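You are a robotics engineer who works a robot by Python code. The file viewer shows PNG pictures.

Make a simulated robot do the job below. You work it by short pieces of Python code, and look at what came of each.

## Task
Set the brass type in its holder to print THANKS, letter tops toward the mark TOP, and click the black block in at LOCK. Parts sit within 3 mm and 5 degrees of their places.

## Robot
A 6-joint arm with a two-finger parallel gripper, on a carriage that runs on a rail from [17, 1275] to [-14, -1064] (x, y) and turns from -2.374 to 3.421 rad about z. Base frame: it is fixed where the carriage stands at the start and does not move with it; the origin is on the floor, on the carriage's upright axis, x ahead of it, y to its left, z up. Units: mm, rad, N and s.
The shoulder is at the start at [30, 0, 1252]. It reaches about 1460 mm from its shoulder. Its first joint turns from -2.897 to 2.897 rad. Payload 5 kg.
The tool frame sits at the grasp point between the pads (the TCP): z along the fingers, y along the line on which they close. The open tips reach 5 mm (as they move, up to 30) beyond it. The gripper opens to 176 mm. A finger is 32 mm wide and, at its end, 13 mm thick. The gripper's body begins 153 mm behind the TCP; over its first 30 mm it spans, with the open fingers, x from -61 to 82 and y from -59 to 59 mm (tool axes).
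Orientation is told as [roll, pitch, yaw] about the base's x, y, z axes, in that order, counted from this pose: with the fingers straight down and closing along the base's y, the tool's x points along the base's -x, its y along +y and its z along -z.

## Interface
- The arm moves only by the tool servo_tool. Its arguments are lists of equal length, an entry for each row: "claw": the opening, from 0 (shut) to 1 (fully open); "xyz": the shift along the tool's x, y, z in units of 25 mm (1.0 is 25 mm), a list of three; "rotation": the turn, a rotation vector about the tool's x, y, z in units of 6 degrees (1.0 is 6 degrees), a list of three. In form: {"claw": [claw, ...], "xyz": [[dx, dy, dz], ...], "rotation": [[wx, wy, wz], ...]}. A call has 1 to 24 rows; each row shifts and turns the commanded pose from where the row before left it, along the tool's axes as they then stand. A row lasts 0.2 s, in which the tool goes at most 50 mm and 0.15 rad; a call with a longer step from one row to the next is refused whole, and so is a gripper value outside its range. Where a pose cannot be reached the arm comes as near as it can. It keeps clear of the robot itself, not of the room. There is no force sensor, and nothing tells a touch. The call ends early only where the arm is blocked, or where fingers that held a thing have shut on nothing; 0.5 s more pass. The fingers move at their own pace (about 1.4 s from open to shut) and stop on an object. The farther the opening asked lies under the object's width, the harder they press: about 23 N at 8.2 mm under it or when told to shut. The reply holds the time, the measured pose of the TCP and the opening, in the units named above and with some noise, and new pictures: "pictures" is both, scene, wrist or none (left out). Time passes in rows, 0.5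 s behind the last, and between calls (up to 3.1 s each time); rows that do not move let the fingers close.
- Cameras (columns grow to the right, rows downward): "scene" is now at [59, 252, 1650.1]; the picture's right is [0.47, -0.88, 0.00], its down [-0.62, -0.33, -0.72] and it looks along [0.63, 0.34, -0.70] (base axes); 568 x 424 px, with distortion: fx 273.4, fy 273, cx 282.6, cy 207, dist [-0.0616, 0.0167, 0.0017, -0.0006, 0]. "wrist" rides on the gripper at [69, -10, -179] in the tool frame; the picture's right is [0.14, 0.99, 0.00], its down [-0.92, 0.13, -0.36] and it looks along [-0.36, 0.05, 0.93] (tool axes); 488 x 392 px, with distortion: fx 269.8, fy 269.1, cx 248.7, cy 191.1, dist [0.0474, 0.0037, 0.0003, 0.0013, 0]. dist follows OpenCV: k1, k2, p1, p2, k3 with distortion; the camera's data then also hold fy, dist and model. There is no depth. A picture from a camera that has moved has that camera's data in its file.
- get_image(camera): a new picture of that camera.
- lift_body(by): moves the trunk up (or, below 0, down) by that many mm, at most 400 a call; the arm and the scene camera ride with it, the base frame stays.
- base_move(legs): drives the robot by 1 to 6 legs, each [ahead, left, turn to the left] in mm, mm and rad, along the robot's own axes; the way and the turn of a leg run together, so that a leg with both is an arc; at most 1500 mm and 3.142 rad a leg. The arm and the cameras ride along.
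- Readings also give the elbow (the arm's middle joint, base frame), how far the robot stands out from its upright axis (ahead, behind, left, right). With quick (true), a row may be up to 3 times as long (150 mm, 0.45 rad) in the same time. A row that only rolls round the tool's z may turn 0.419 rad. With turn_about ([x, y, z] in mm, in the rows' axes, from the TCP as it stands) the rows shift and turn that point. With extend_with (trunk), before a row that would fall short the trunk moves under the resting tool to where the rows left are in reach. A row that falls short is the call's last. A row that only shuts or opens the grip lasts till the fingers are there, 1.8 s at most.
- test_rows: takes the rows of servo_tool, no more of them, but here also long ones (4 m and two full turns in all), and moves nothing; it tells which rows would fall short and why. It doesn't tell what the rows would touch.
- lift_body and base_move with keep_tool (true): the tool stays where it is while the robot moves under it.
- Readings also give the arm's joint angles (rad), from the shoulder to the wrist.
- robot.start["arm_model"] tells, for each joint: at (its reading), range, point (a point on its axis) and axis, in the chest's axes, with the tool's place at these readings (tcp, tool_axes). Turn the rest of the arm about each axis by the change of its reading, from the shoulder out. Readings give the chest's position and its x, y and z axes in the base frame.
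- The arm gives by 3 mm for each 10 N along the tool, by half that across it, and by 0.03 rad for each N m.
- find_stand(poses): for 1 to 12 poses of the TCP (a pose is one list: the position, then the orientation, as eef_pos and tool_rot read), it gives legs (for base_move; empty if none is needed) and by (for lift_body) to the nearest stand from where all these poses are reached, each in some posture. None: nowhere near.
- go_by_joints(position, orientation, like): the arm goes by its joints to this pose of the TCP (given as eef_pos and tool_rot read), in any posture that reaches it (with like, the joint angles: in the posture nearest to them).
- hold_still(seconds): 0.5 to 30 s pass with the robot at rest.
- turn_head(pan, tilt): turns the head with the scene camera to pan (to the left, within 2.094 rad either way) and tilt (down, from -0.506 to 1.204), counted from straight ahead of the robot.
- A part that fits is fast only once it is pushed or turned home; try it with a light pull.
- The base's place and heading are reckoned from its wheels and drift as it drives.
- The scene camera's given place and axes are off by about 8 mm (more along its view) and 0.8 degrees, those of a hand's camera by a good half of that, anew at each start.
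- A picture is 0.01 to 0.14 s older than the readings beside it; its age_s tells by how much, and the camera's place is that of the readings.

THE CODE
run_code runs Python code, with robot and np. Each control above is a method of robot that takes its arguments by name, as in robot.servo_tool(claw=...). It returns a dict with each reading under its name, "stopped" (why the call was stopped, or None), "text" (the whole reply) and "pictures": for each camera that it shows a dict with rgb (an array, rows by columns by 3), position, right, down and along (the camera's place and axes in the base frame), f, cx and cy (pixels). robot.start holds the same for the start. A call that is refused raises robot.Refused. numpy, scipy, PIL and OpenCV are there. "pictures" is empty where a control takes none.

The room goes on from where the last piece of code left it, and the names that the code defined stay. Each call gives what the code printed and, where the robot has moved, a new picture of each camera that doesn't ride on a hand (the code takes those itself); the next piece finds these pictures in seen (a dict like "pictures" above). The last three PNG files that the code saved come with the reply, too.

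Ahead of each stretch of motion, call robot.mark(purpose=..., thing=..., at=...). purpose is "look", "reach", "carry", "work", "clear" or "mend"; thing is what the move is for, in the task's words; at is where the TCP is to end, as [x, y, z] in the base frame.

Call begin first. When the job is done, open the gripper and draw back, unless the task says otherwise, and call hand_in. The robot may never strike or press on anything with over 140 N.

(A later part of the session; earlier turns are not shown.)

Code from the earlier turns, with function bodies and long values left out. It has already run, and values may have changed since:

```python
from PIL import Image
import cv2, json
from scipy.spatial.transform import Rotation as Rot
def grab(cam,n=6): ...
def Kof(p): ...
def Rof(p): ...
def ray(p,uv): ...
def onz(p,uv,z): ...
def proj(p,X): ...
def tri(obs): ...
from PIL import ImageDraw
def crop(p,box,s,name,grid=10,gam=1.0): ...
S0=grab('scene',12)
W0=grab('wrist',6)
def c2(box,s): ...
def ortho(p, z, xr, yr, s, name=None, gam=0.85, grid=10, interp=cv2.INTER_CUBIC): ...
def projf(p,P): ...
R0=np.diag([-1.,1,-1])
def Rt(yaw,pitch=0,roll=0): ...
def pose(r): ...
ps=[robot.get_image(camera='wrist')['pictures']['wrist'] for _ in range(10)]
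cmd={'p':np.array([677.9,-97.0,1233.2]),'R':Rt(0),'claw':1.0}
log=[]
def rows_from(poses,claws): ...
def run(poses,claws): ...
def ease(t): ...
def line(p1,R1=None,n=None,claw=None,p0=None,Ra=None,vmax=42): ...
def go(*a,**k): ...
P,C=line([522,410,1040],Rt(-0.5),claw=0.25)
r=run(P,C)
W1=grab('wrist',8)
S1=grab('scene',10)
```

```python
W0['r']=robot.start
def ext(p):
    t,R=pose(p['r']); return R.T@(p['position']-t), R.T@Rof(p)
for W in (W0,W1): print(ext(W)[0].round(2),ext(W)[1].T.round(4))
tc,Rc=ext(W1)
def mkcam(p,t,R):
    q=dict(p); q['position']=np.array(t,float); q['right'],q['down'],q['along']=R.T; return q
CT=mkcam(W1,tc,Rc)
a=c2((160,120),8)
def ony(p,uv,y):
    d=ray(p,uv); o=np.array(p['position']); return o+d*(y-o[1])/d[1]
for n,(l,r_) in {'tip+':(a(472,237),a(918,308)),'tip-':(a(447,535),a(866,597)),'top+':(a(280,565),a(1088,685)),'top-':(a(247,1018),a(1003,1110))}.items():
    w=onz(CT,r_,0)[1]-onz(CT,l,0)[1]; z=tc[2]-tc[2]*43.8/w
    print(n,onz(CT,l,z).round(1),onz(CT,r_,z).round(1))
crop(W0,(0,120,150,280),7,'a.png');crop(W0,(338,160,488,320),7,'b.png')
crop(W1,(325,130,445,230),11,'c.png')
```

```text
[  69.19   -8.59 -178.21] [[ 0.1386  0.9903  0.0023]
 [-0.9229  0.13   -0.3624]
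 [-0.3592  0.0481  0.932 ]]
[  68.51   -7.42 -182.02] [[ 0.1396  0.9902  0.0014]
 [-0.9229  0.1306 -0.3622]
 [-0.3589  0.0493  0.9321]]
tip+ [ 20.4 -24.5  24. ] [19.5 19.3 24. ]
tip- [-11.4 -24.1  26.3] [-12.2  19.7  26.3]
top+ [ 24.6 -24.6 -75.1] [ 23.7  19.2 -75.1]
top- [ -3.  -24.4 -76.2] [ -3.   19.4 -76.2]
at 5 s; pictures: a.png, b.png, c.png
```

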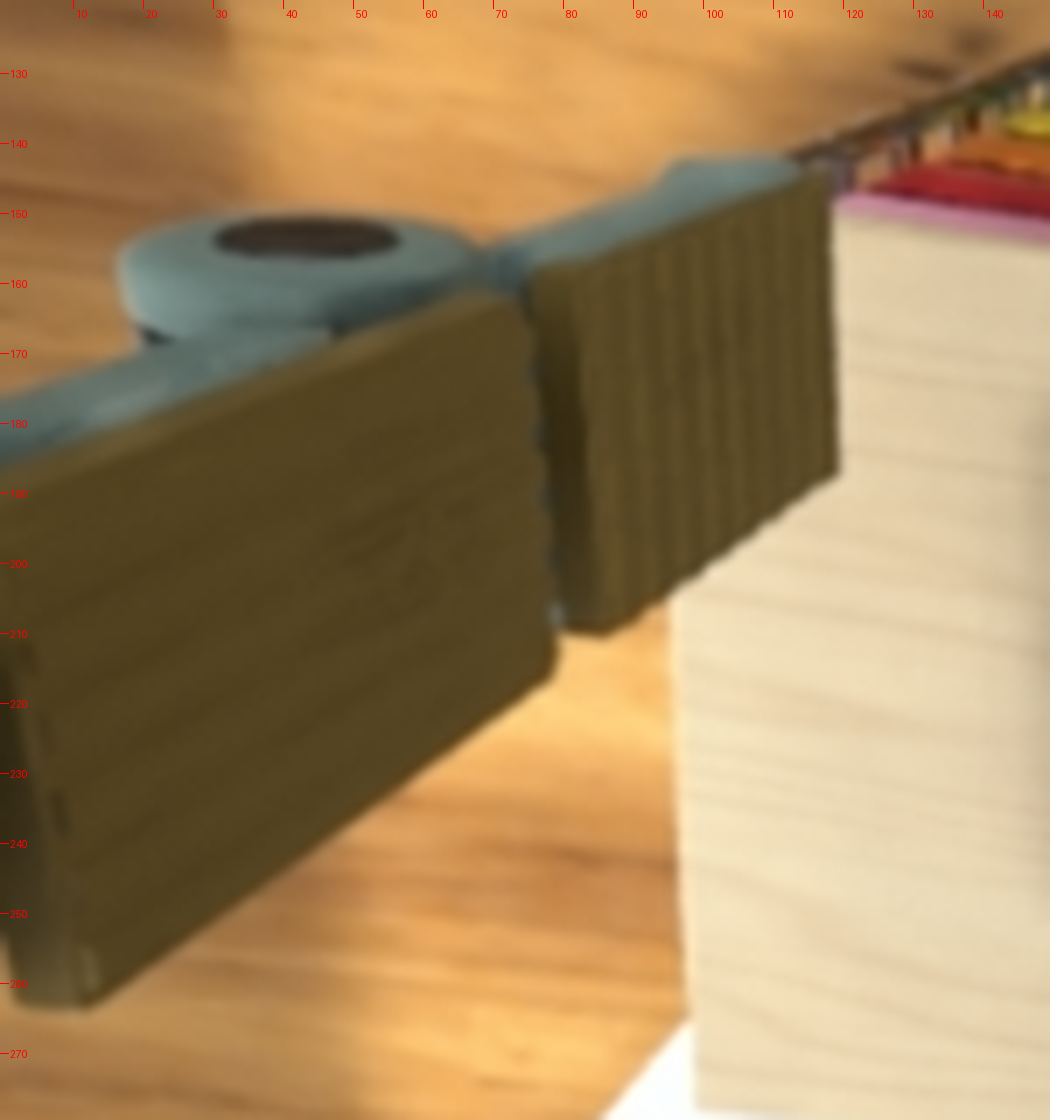

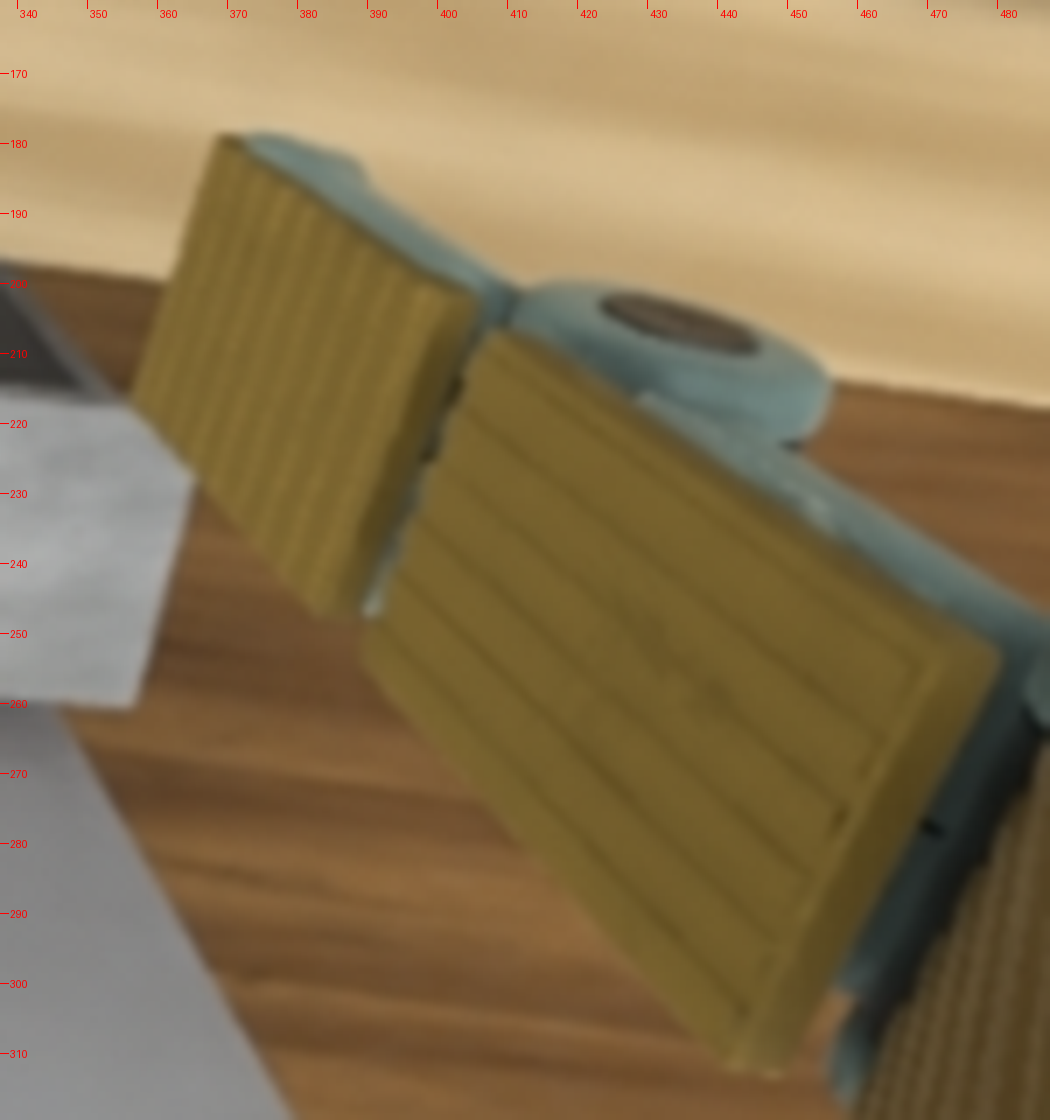

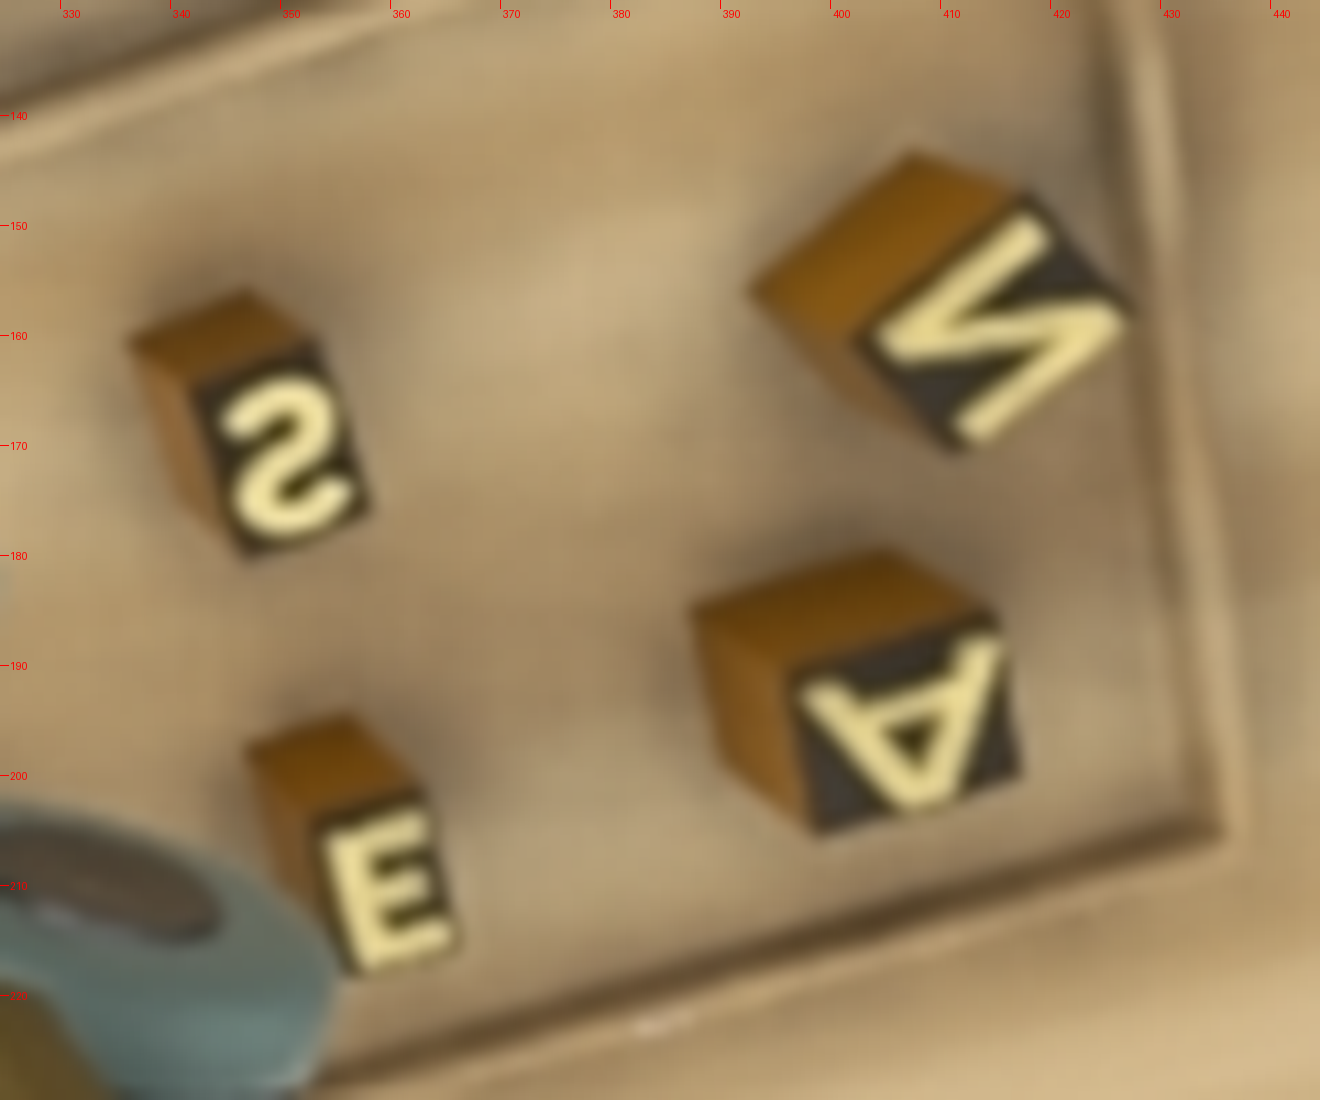

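```python
g=robot.get_image(camera='wrist'); print({k:v for k,v in g.items() if k!='pictures'})
W1b=grab('wrist',8); print(W1['position'],W1b['position'],W1['along'],W1b['along'],W1['right'],W1b['right'])
print(cmd['R'].T@(W1b['position']-cmd['p']), (cmd['R'].T@Rof(W1b)).T)
g1=cv2.cvtColor(W1['rgb'].astype(np.float32),cv2.COLOR_RGB2GRAY);g2=cv2.cvtColor(W1b['rgb'].astype(np.float32),cv2.COLOR_RGB2GRAY)
print(cv2.phaseCorrelate(g1[0:140,160:400].copy(),g2[0:140,160:400].copy()))
print(S0['position'],S1['position'],S0['along'],S1['along'])
```

```text
{'stopped': None, 'text': 'taken', 'taken': ''}
[ 456.8  436.8 1220.2] [ 456.8  436.8 1220.2] [ 0.3382 -0.1338 -0.9315] [ 0.3382 -0.1338 -0.9315] [ 0.3569  0.9341 -0.0047] [ 0.3569  0.9341 -0.0047]
[  70.06698747   -7.73933246 -180.2       ] [[ 0.13463721  0.99088404  0.00465135]
 [-0.92281114  0.12709493 -0.3636846 ]
 [-0.36096043  0.04467316  0.93151054]]
((-0.012499937742603606, 0.006777836137175086), 0.9830982994150232)
[  59.   252.  1650.1] [  59.2  252.  1650.1] [ 0.6338  0.3366 -0.6964] [ 0.6337  0.3365 -0.6965]
at 5 s; pictures: none, as the robot has not moved
```

```python
AM=robot.start['arm_model']
def fk(r):
    q=np.array(r['joint angles'])-np.array(AM['at']); p=np.array(AM['tcp']); R=np.array(AM['tool_axes']).T
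    for i in range(6,-1,-1):
        ax=np.array(AM['axis'][i]); 
        if not ax.any(): continue
        Q=Rot.from_rotvec(ax/np.linalg.norm(ax)*q[i]).as_matrix(); o=np.array(AM['point'][i])
        p=o+Q@(p-o); R=Q@R
    A=np.array(r['chest axes']).T
    return A@p+r['chest position'],A@R
for W in (W0,W1):
    p,R=fk(W['r']); print(p.round(1),Rot.from_matrix(R@R0).as_euler('xyz').round(4),W['r']['eef_pos'],W['r']['tool_rot'],(R.T@(W['position']-p)).round(1))
a=c2((0,120),7);b=c2((338,160),7)
CT=mkcam(W1,[69,-10,-179],Rc);tc=np.array([69,-10,-179.])
for n,(l,r_) in {'tip+':(a(830,172),b(217,135)),'tip-':(a(841,473),b(130,402)),'top+':(a(583,268),b(428,288)),'top-':(a(605,637),b(318,614))}.items():
    w=onz(CT,r_,0)[1]-onz(CT,l,0)[1]; z=tc[2]-tc[2]*176/w
    print(n,onz(CT,l,z).round(1),onz(CT,r_,z).round(1))
```

```text
[ 678.2  -97.2 1232.7] [-0.0002 -0.0007  0.    ] [678.0, -97.2, 1233.3] [0.001, 0.0, -0.001] [  69.3   -8.7 -178.8]
[ 522.3  409.8 1039.5] [-0.0046 -0.0026 -0.5039] [520.4, 409.5, 1038.3] [-0.003, -0.002, -0.505] [  70.    -8.8 -180.8]
tip+ [ 19.6 -93.1   5.4] [19.3 82.9  5.4]
tip- [-12.  -93.1   5.5] [-11.4  82.9   5.5]
top+ [ 20.3 -93.2 -35.5] [ 19.9  82.8 -35.5]
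top- [-10.6 -93.1 -36.9] [-10.4  82.9 -36.9]
at 5 s; pictures: none, as the robot has not moved
```

```python
crop(W1,(0,80,240,340),5,'a.png',grid=20)
crop(W1,(328,90,488,300),6,'b.png',grid=20)
crop(S0,(250,245,330,310),16,'c.png',gam=0.9)
```

```text
at 5 s; pictures: a.png, b.png, c.png
```

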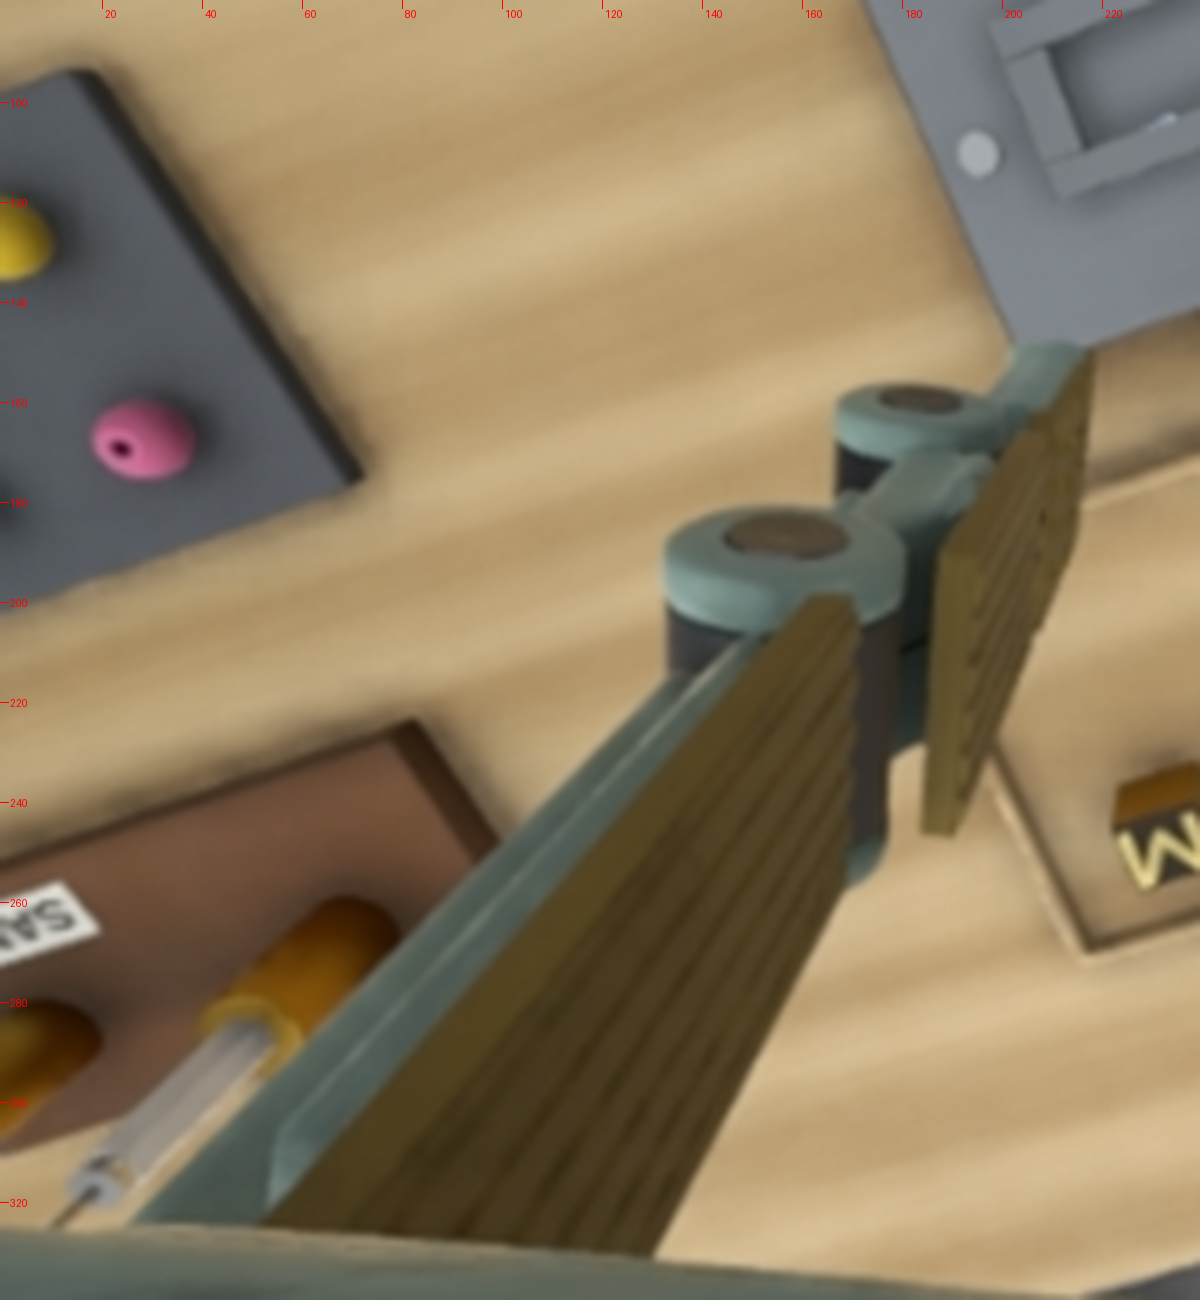

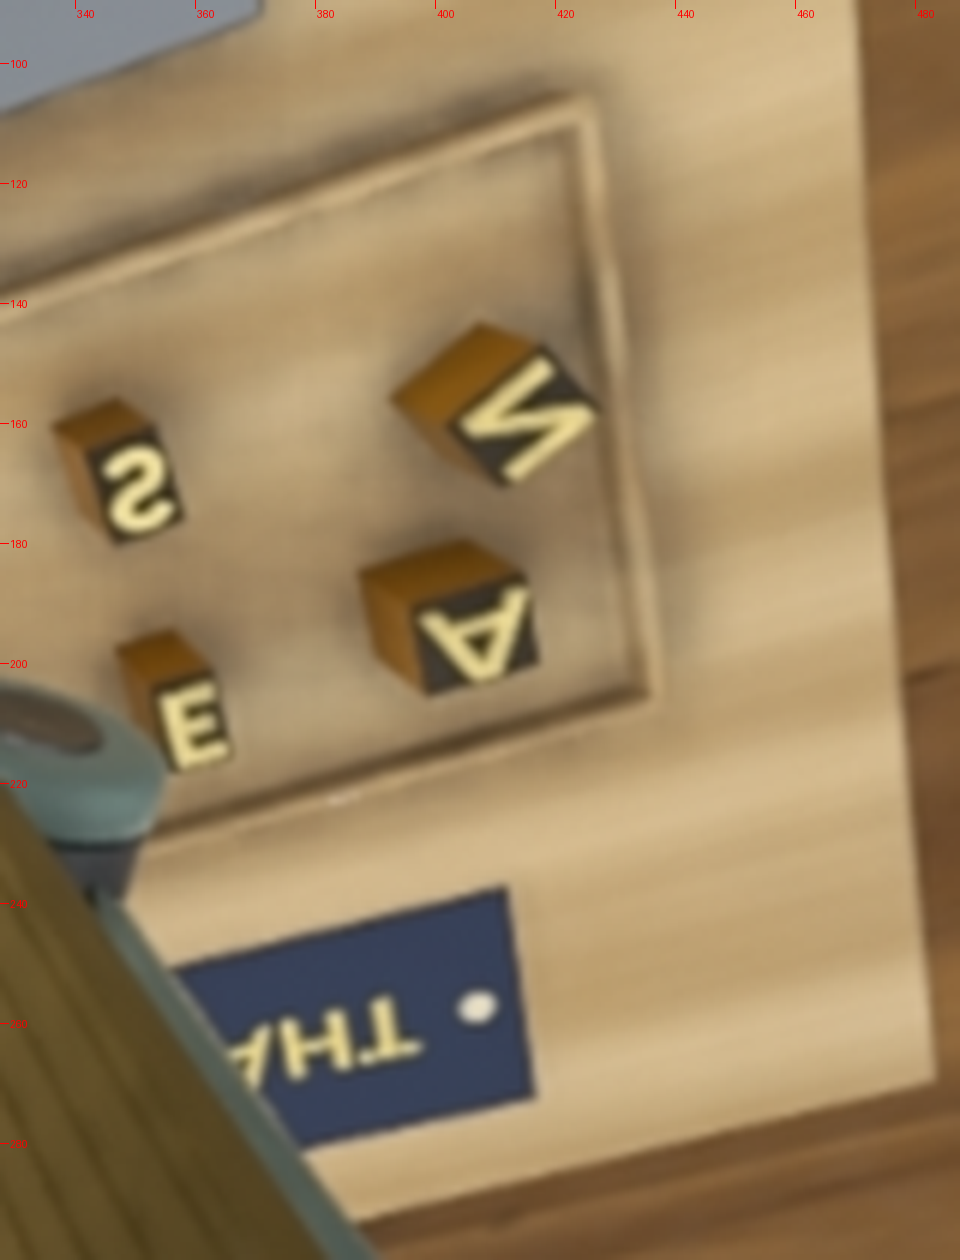

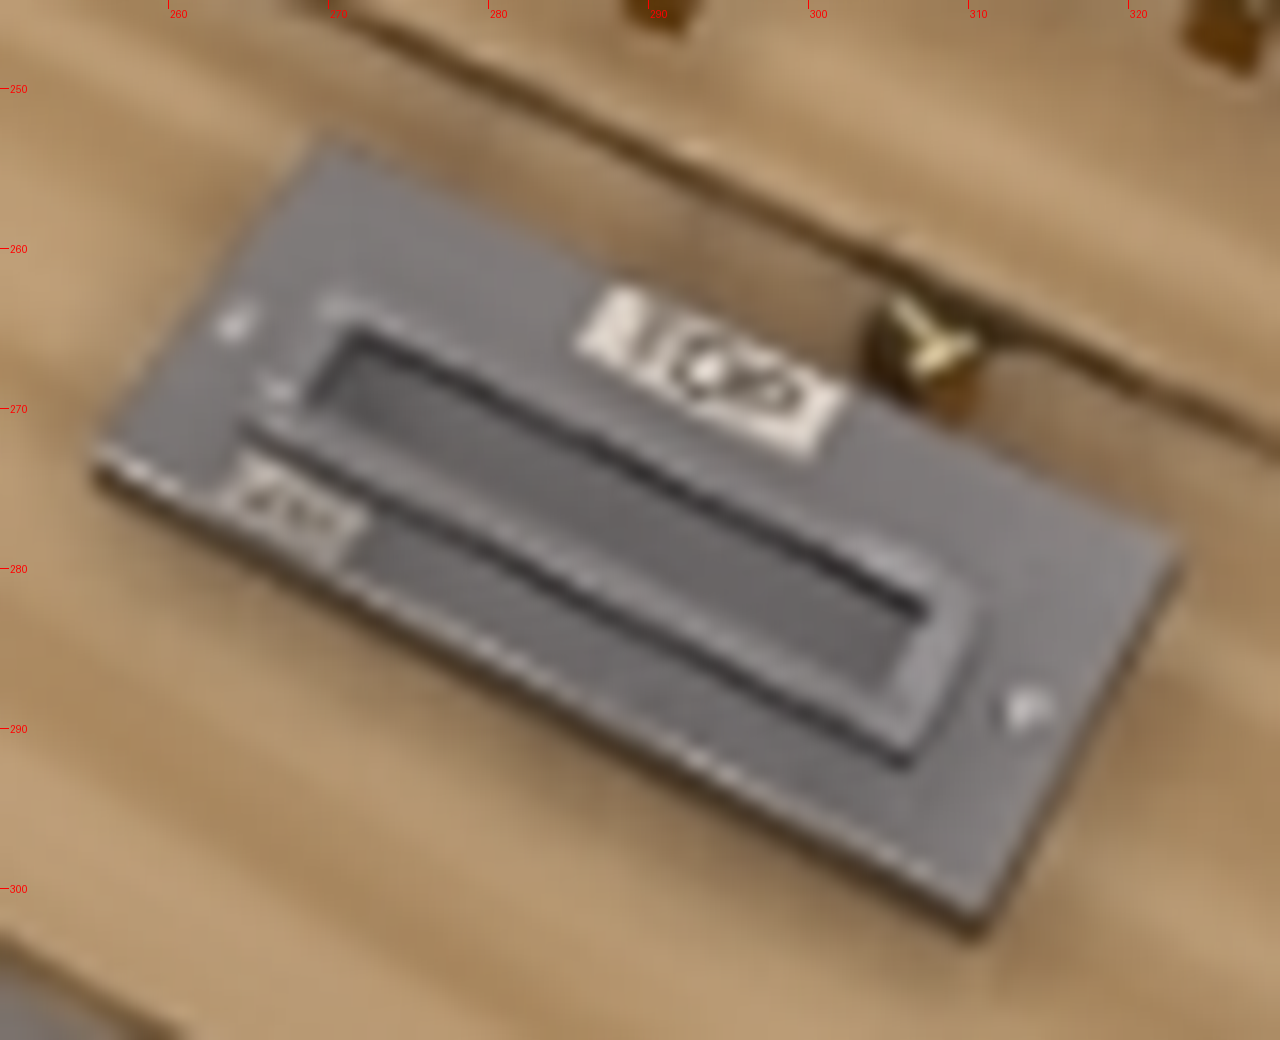

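```python
from scipy.optimize import least_squares
def bestpose(r,c=None,camp=None):
    p1,R1=pose(r);p2,R2=fk(r)
    ps=[p1,p2];ws=[1,2.]
    if c is not None: ps.append(c['p']);ws.append(1.)
    R=Rot.from_matrix([R1,R2]).mean().as_matrix()
    if camp is not None: ps.append(camp-R@np.array([69.2,-9.6,-179.2]));ws.append(0.5)
    return np.average(ps,0,ws),R
views={'W0':W0,'W1':W1}
W0['pose']=bestpose(W0['r']);W1['pose']=bestpose(W1['r'],cmd)
OBS=[] # (view, name, uv, sigma)
def add(v,f,d,sig=0.4):
    for k,xy in d.items(): OBS.append((v,k,np.array(f(*xy)),sig))
add('S',c2((340,240),8),{'tcR':(1145,255),'dotL':(459,332),'dotR':(868,511),'matFL':(268,585),'tip':(655,208),'slabFL':(679,536),'slabNL':(665,571),'slabFR':(858,617),'slabNR':(851,657),'pink':(337,672),'sbNL':(385,467)})
add('W0',c2((230,0),5),{'tcR':(70,914),'dotL':(843,534),'dotR':(425,468),'matFL':(1099,119),'tip':(1033,467),'slabFL':(636,358),'slabNL':(653,301),'slabFR':(451,329),'slabNR':(464,271),'sbNL':(948,324)})
add('W1',c2((0,80),5),{'matFL':(347,484),'slabFL':(101,930),'slabNL':(62,881),'pink':(143,439),'sbNL':(392,738)})
add('W1',c2((328,90),6),{'tcL':(936,1079),'cardNL':(508,885),'cardFL':(537,1099),'carddot':(477,1007)})
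add('S',c2((255,200),11),{'cardNL':(428,170),'cardFL':(512,72),'carddot':(491,127)})
add('S',c2((280,190),12),{'tcL':(66,72)})
add('W1',c2((160,0),6),{'scR':(213,665),'scL':(1163,287),'plNR':(68,458),'plFL':(1270,552),'topFL':(875,689),'topFR':(612,785),'topNL':(851,593),'topNR':(581,692),
 'lockNL':(1003,85),'lockNR':(840,154),'lockFR':(860,231),'lockFL':(1019,163),'inNR':(297,537),'inFR':(341,660),'inFL':(1046,381),'inNL':(1018,243),'outNR':(226,511),'outFR':(315,718),'outFL':(1110,405),'outNL':(1066,165)})
add('S',c2((250,245),16),{'scR':(1025,707),'scL':(233,322),'plNR':(982,915),'plFL':(328,130),'topFL':(616,284),'topFR':(848,387),'topNL':(572,346),'topNR':(812,459),'inFR':(932,598),'inFL':(354,324),'inNR':(885,692),'inNL':(303,406),'outNR':(912,752),'outNL':(245,415)},0.5)
# finger corners (tool frame)
FOBS=[]
a=c2((160,120),8)
for uv,sx,sy in [(a(472,237),1,-1),(a(918,308),1,1),(a(447,535),-1,-1),(a(866,597),-1,1)]: FOBS.append((np.array(uv),sx,sy,43.8,1))
a=c2((0,120),7);b=c2((338,160),7)
for uv,sx,sy in [(a(830,172),1,-1),(b(217,135),1,1),(a(841,473),-1,-1),(b(130,402),-1,1)]: FOBS.append((np.array(uv),sx,sy,176,0))
a=c2((280,190),12)
SF=[('W1',np.array(a(303,694)),1,1,43.8,1),('W1',np.array(a(405,645)),-1,1,43.8,1)]
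ZG={'table':['tcR','tcL'],'card':['cardNL','cardFL','carddot'],'plate':['plNR','plFL','plFR','plNL','topFL','topFR','topNL','topNR','lockNL','lockNR','lockFR','lockFL'],'wall':['inNR','inFR','inFL','inNL','outNR','outFR','outFL','outNL'],'screw':['scR','scL'],'sb':['slabFL','slabNL','slabFR','slabNR','sbNL']}
Rc0=Rot.from_matrix([ext(W0)[1],ext(W1)[1]]).mean().as_matrix(); tc0=np.array([69,-10,-179.])
rv=lambda v:Rot.from_rotvec(v).as_matrix()
PT={}
def BA(verbose=True):
    global tcE,RcE,SC,CAM,PT,fing,TP
    names=sorted({o[1] for o in OBS}); vs=list(views)
    X0=[]
    for n in names:
        if n in PT: X0.append(PT[n]); continue
        o=[x for x in OBS if x[1]==n]
        cams=[(S0 if x[0]=='S' else views[x[0]],x[2]) for x in o]
        X0.append(tri(cams)[0] if n=='tip' else onz(*cams[-1],912))
    x0=np.r_[np.zeros(12),16,5,28,np.zeros(6*len(vs)),np.ravel(X0)]
    idx={n:i for i,n in enumerate(names)}
    byv={v:[o for o in OBS if o[0]==v] for v in vs+['S']}
    def unpack(x):
        tc=tc0+x[:3];Rc=rv(x[3:6]/1000)@Rc0
        cams={'S':mkcam(S0,S0['position']+x[6:9],rv(x[9:12]/1000)@Rof(S0))};tp={}
        for i,v in enumerate(vs):
            d=x[15+6*i:21+6*i];p,R=views[v]['pose'];p=p+d[:3];R=rv(d[3:]/1000)@R
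            tp[v]=(p,R);cams[v]=mkcam(views[v],p+R@tc,R@Rc)
        return tc,Rc,cams,tp,x[15+6*len(vs):].reshape(-1,3)
    def res(x):
        tc,Rc,cams,tp,X=unpack(x);out=[x[:3]/4.5,x[3:6]/7,x[6:9]/9,x[9:12]/13,[(x[12]-16)/0.3,(x[13]-5)/0.5,(x[14]-28.5)/1.5]]
        d=x[15:15+6*len(vs)].reshape(-1,6);out+=[d[:,:3].ravel()/0.6,d[:,3:].ravel()/1.0]
        for v,o in byv.items():
            if o: out.append(((projf(cams[v],X[[idx[k[1]] for k in o]])-np.array([k[2] for k in o]))/np.array([k[3] for k in o])[:,None]).ravel())
        ct=mkcam(W0,tc,Rc)
        out.append(((projf(ct,np.array([[sx*x[12],sy*w/2,x[13+j]] for uv,sx,sy,w,j in FOBS]))-np.array([f[0] for f in FOBS]))/0.5).ravel())
        for v,uv,sx,sy,w,j in SF: out.append((projf(cams['S'],tp[v][0]+tp[v][1]@[sx*x[12],sy*w/2,x[13+j]])[0]-uv)/0.5)
        for g,ns in ZG.items():
            z=X[[idx[n] for n in ns if n in idx],2]
            if len(z): out.append((z-z.mean())/0.15)
        out.append([(X[idx['carddot'],2]-X[idx['tcL'],2]-1)/1])
        return np.concatenate(out)
    s=least_squares(res,x0,loss='soft_l1',f_scale=1.5)
    tcE,RcE,CAM,TP,X=unpack(s.x);PT=dict(zip(names,X));fing=s.x[12:15]
    sd=np.sqrt(np.diag(np.linalg.pinv(s.jac.T@s.jac)))
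    print('cost',s.cost,len(s.fun)-len(x0));print(s.x[:15].round(1));print(sd[:15].round(1))
    for i,v in enumerate(vs): print(v,s.x[15+6*i:21+6*i].round(1))
    if verbose:
        for n,i in idx.items(): print(n,X[i].round(1),sd[15+6*len(vs)+3*i:][:3].round(1))
BA()
```

```text
cost 17.832798836464285 82
[-4.4  3.  -0.6 -8.8  2.2 -3.3  4.3  7.  -8.2 -1.  -3.  16.6 15.6  4.9
 29.2]
[0.9 0.9 0.7 3.6 4.4 2.  3.8 3.5 3.8 3.7 6.1 2.9 0.2 0.5 0.9]
W0 [-0.1 -0.1 -0.   0.  -0.   0.4]
W1 [ 0.   0.1  0.   0.2  0.1 -0.3]
cardFL [782.9 572.  894.2] [4.  2.1 4.2]
cardNL [722.  575.3 894.2] [3.3 2.1 4.2]
carddot [752.3 563.6 894.2] [3.6 2.  4.2]
dotL [610.9 162.7 911.9] [1.2 1.4 2. ]
dotR [608.5  13.8 911.2] [1.4 1.3 2.2]
inFL [473.2 521.8 922.2] [0.9 1.  2. ]
inFR [471.9 396.6 922.2] [0.9 0.8 2. ]
inNL [452.4 522.2 922.2] [0.9 1.  2. ]
inNR [450.9 397.5 922.2] [0.9 0.8 2. ]
lockFL [441.4 527.4 914. ] [1.  1.1 2.2]
lockFR [441.1 501.1 914. ] [1.  1.  2.2]
lockNL [430.3 527.5 914. ] [1.  1.1 2.2]
lockNR [429.8 501.1 914. ] [1.  1.  2.2]
matFL [482.3 199.  905.2] [1.1 1.2 1.3]
outFL [480.5 530.7 922.2] [0.9 1.  2. ]
outFR [479.3 388.3 922.2] [0.9 0.8 2. ]
outNL [444.9 531.5 922.2] [0.9 1.1 2. ]
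outNR [443.  387.9 922.2] [1.  0.8 2. ]
pink [456.9 170.6 914.4] [1.2 1.5 1.6]
plFL [513.9 553.8 914. ] [1.  1.2 2.2]
plNR [425.4 364.8 914. ] [1.1 0.9 2.2]
sbNL [543.5 174.1 910.7] [1.1 1.1 1.1]
scL [467.  545.  914.4] [0.9 1.3 2.6]
scR [464.9 373.8 914.4] [1.  0.9 2.6]
slabFL [565.7  74.9 910.8] [1.3 1.3 1.1]
slabFR [565.1  12.2 910.8] [1.4 1.2 1.2]
slabNL [549.1  75.8 910.8] [1.3 1.2 1.1]
slabNR [548.1  12.5 910.8] [1.4 1.2 1.2]
tcL [807.6 657.1 893.1] [4.2 3.  4.1]
tcR [795.  -84.7 893.1] [2.1 1.6 4.1]
tip [ 590.3  132.9 1043.5] [0.8 1.2 1.5]
topFL [511.1 483.8 914. ] [1.  0.9 2.2]
topFR [510.3 433.6 914. ] [1.  0.8 2.2]
topNL [493.9 484.4 914. ] [0.9 0.9 2.2]
topNR [492.7 433.9 914. ] [1.  0.8 2.2]
at 5 s; pictures: none, as the robot has not moved
```

```python
def samp(p,z,xr,yr,s,chan=None):
    H=int(round((xr[1]-xr[0])*s));W=int(round((yr[1]-yr[0])*s))
    xs=xr[1]-(np.arange(H)+.5)/s; ys=yr[1]-(np.arange(W)+.5)/s
    X,Y=np.meshgrid(xs,ys,indexing='ij')
    uv=projf(p,np.stack([X,Y,np.full_like(X,z)],-1).reshape(-1,3)).reshape(H,W,2).astype(np.float32)
    return cv2.remap(p['rgb'].astype(np.float32),uv[...,0],uv[...,1],cv2.INTER_CUBIC)
def sweep(pa,pb,uv,rad,zs,blur=0):
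    out=[]
    for z in zs:
        c=onz(pa,uv,z);m=rad+6
        A=samp(pa,z,(c[0]-m,c[0]+m),(c[1]-m,c[1]+m),2);B=samp(pb,z,(c[0]-m,c[0]+m),(c[1]-m,c[1]+m),2)
        if blur: A=cv2.GaussianBlur(A,(0,0),blur*2)
        A=A[12:-12,12:-12];B=B[12:-12,12:-12];n=A.shape[0];yy,xx=np.mgrid[:n,:n];k=(yy-n/2+.5)**2+(xx-n/2+.5)**2<(n/2)**2
        A=A[k]-A[k].mean(0);B=B[k]-B[k].mean(0);out.append((A*B).sum()/np.sqrt((A*A).sum()*(B*B).sum()))
    i=int(np.argmax(out));return onz(pa,uv,zs[i]).round(1),round(float(out[i]),3)
zs=np.arange(885,945,0.5)
for n,uv,rad in [('T',(258.5,146.8),9),('S',(350,170.5),8),('A',(406.5,195),9),('N',(415,159),9),('M',(232.5,249.5),9),('TOP',(281,114.5),18),('LOCK',(314.5,26),10),('scR',(195,110.3),8),('scL',(353.3,47.3),8),('card',(400,259),22),('trayFR',(217,268),14),('trayN',(330,141),14),('trayNL',(424,108),14),('trayFL',(435,205),14),('wood',(130,130),50)]:
    print(n,sweep(CAM['W1'],CAM['S'],uv,rad,zs,1.8))
ortho(CAM['W1'],920,(480,570),(370,480),10,'a.png');ortho(CAM['S'],920,(480,570),(370,480),10,'b.png')
crop(S0,(200,180,500,424),4,'c.png',grid=20)
```

```text
T (array([525. , 424.5, 921. ]), 0.932)
S (array([585.5, 511.1, 927. ]), 0.9)
A (array([639.7, 565.8, 923. ]), 0.91)
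N (array([597.4, 578.9, 927.5]), 0.894)
M (array([635.5, 349.1, 927. ]), 0.906)
TOP (array([501.9, 459.2, 913.5]), 0.899)
LOCK (array([438.3, 506.4, 944.5]), 0.89)
scR (array([464.8, 374. , 916. ]), 0.916)
scL (array([467. , 545.8, 912. ]), 0.959)
card (array([748. , 552.6, 898.5]), 0.93)
trayFR (array([667.6, 311.8, 907. ]), 0.921)
trayN (array([550.6, 502.7, 908.5]), 0.936)
trayNL (array([552.2, 605. , 908. ]), 0.862)
trayFL (array([671.8, 600.1, 911.5]), 0.938)
wood (array([458.8, 290.2, 897. ]), 0.957)
at 5 s; pictures: a.png, b.png, c.png
```

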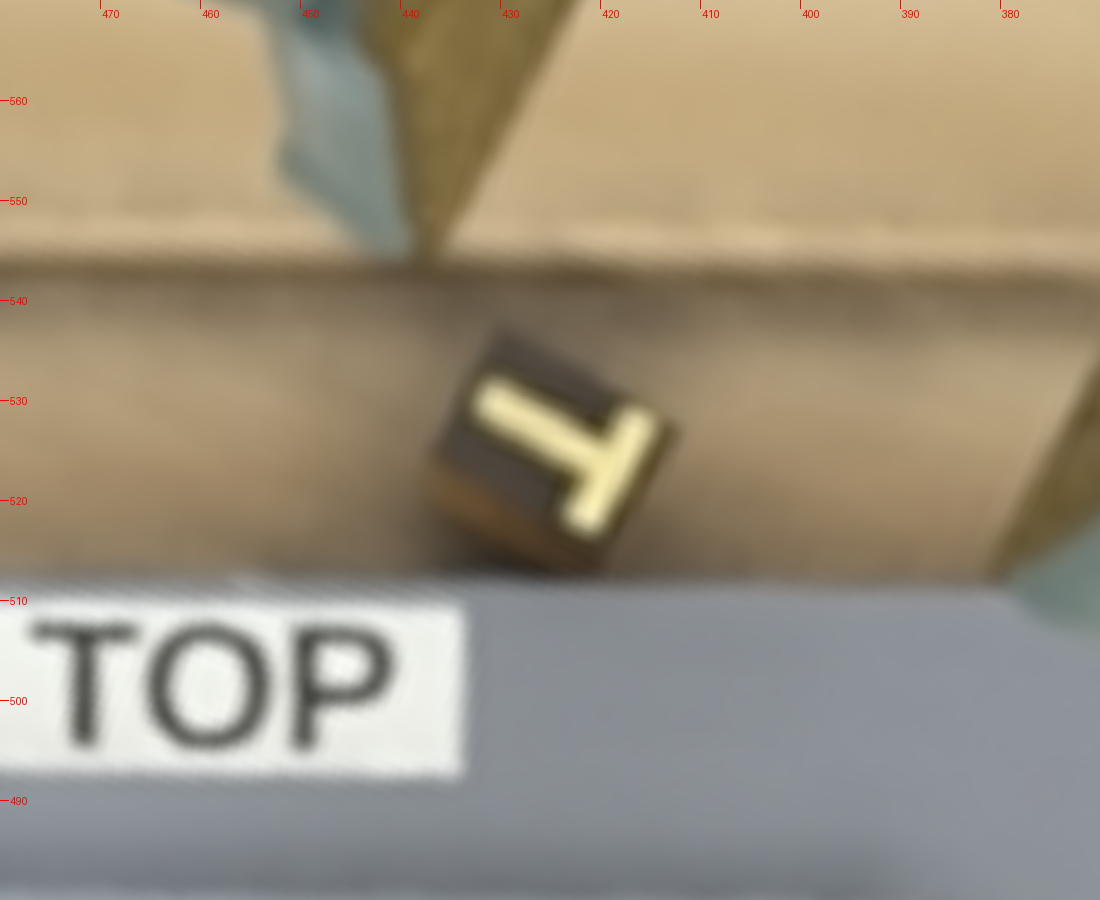

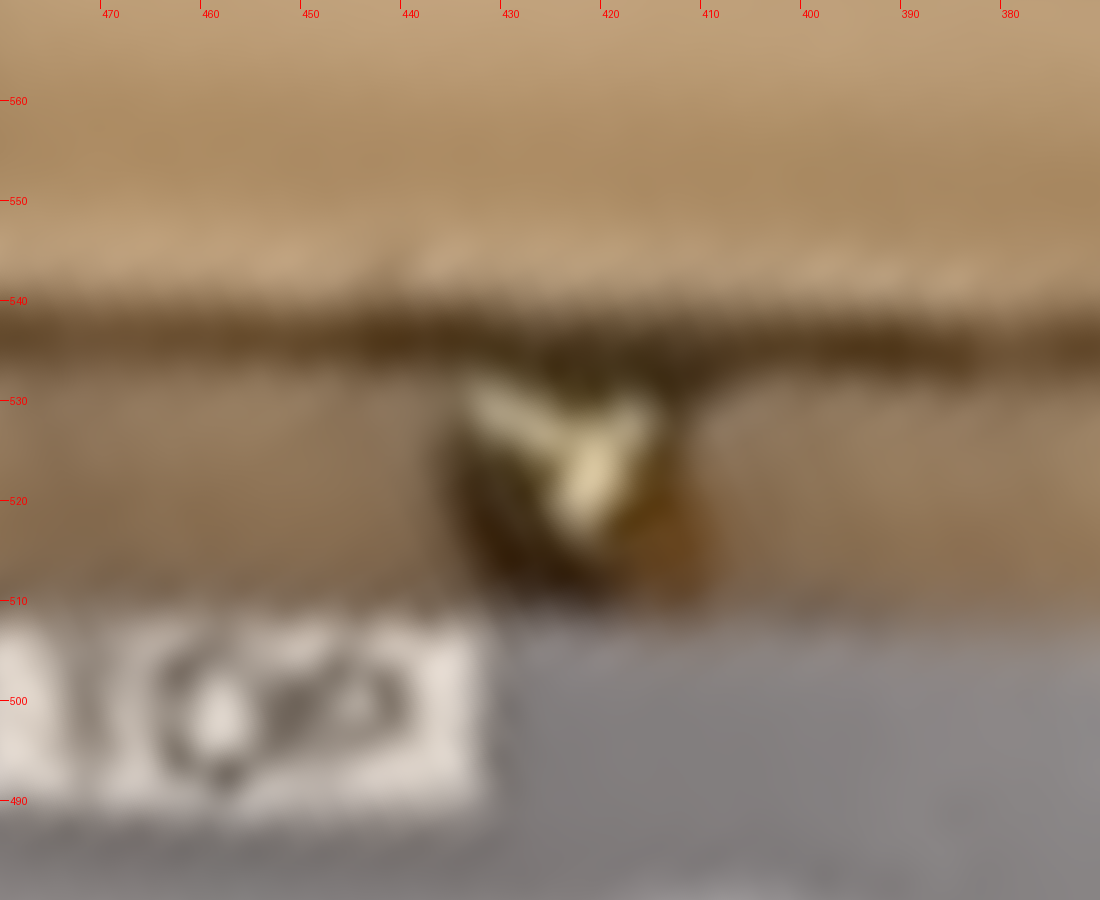

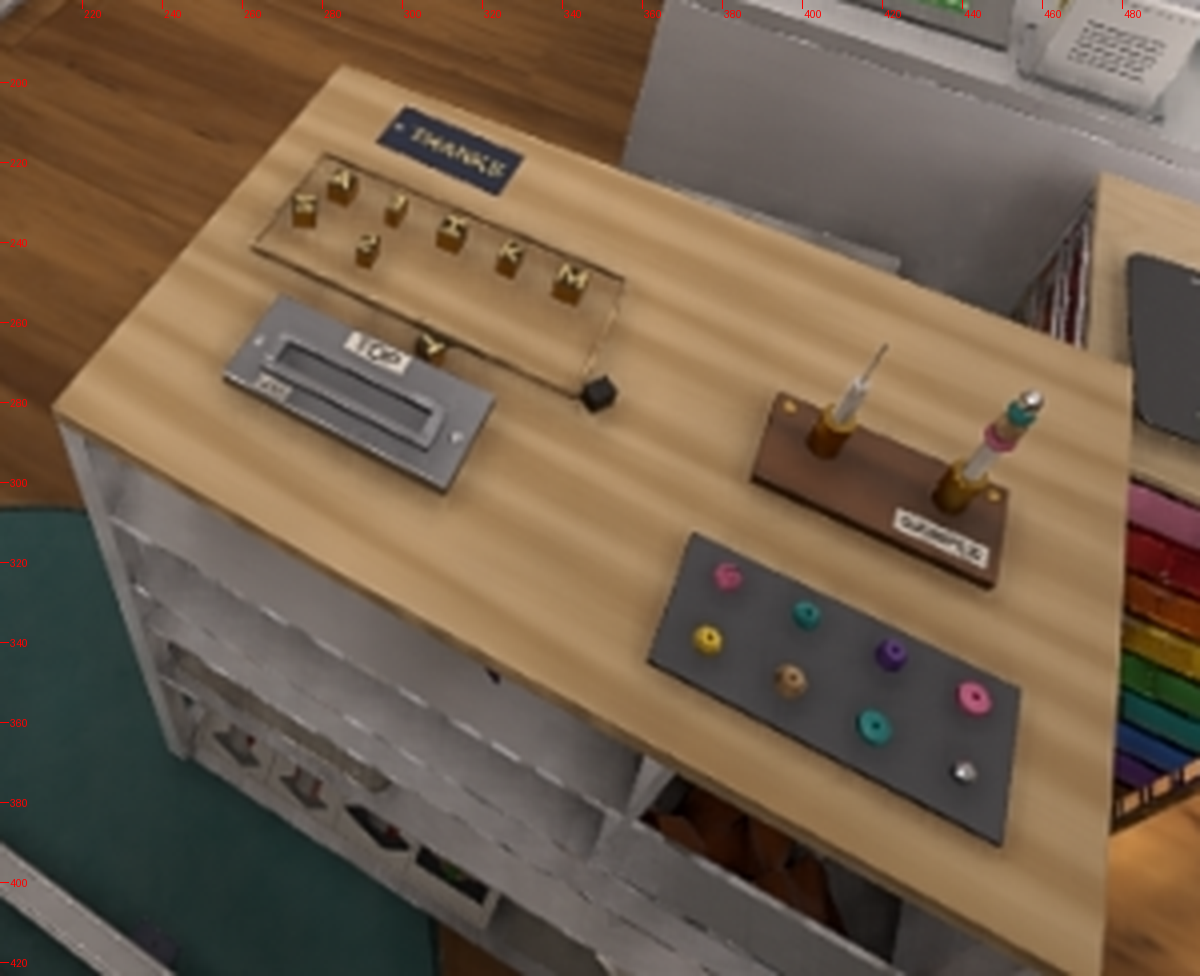

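```python
def snap(name,r,n=8):
    W=grab('wrist',n);W['r']=r;W['cmd']=dict(cmd);W['pose']=bestpose(r,cmd,W['position'])
    W['scene']=grab('scene',6)
    allv[name]=W
    p,R=W['pose'];print('best',p.round(1),'vs cmd',(p-cmd['p']).round(1),Rot.from_matrix(R@R0).as_euler('xyz').round(4),'fk',fk(r)[0].round(1))
    CAM[name]=mkcam(W,p+R@tcE,R@RcE)
    return W
allv={'W0':W0,'W1':W1}
robot.mark(purpose='reach',thing='brass type T',at=[525,424.5,944])
r=go([525,424.5,975],Rt(np.radians(-29)),claw=0.21)
W2=snap('W2',r)
crop(W2,(0,0,488,392),3,'a.png',grid=20)
ortho(CAM['W2'],921,(480,570),(370,480),10,'b.png')
crop(W2['scene'],(280,210,360,300),12,'c.png',gam=0.7)
```

```text
t 5.9 pos [524.6, 425.6, 976.1] rot [-0.002, 0.001, -0.504] w 36.5 err [-0.4  1.1  1.1] [-0.0013  0.0018  0.0021]
best [525.  425.5 975.7] vs cmd [0.  1.  0.7] [-0.0014  0.0011 -0.5044] fk [524.9 425.8 975.9]
at 6 s; pictures: scene, a.png, b.png, c.png
```

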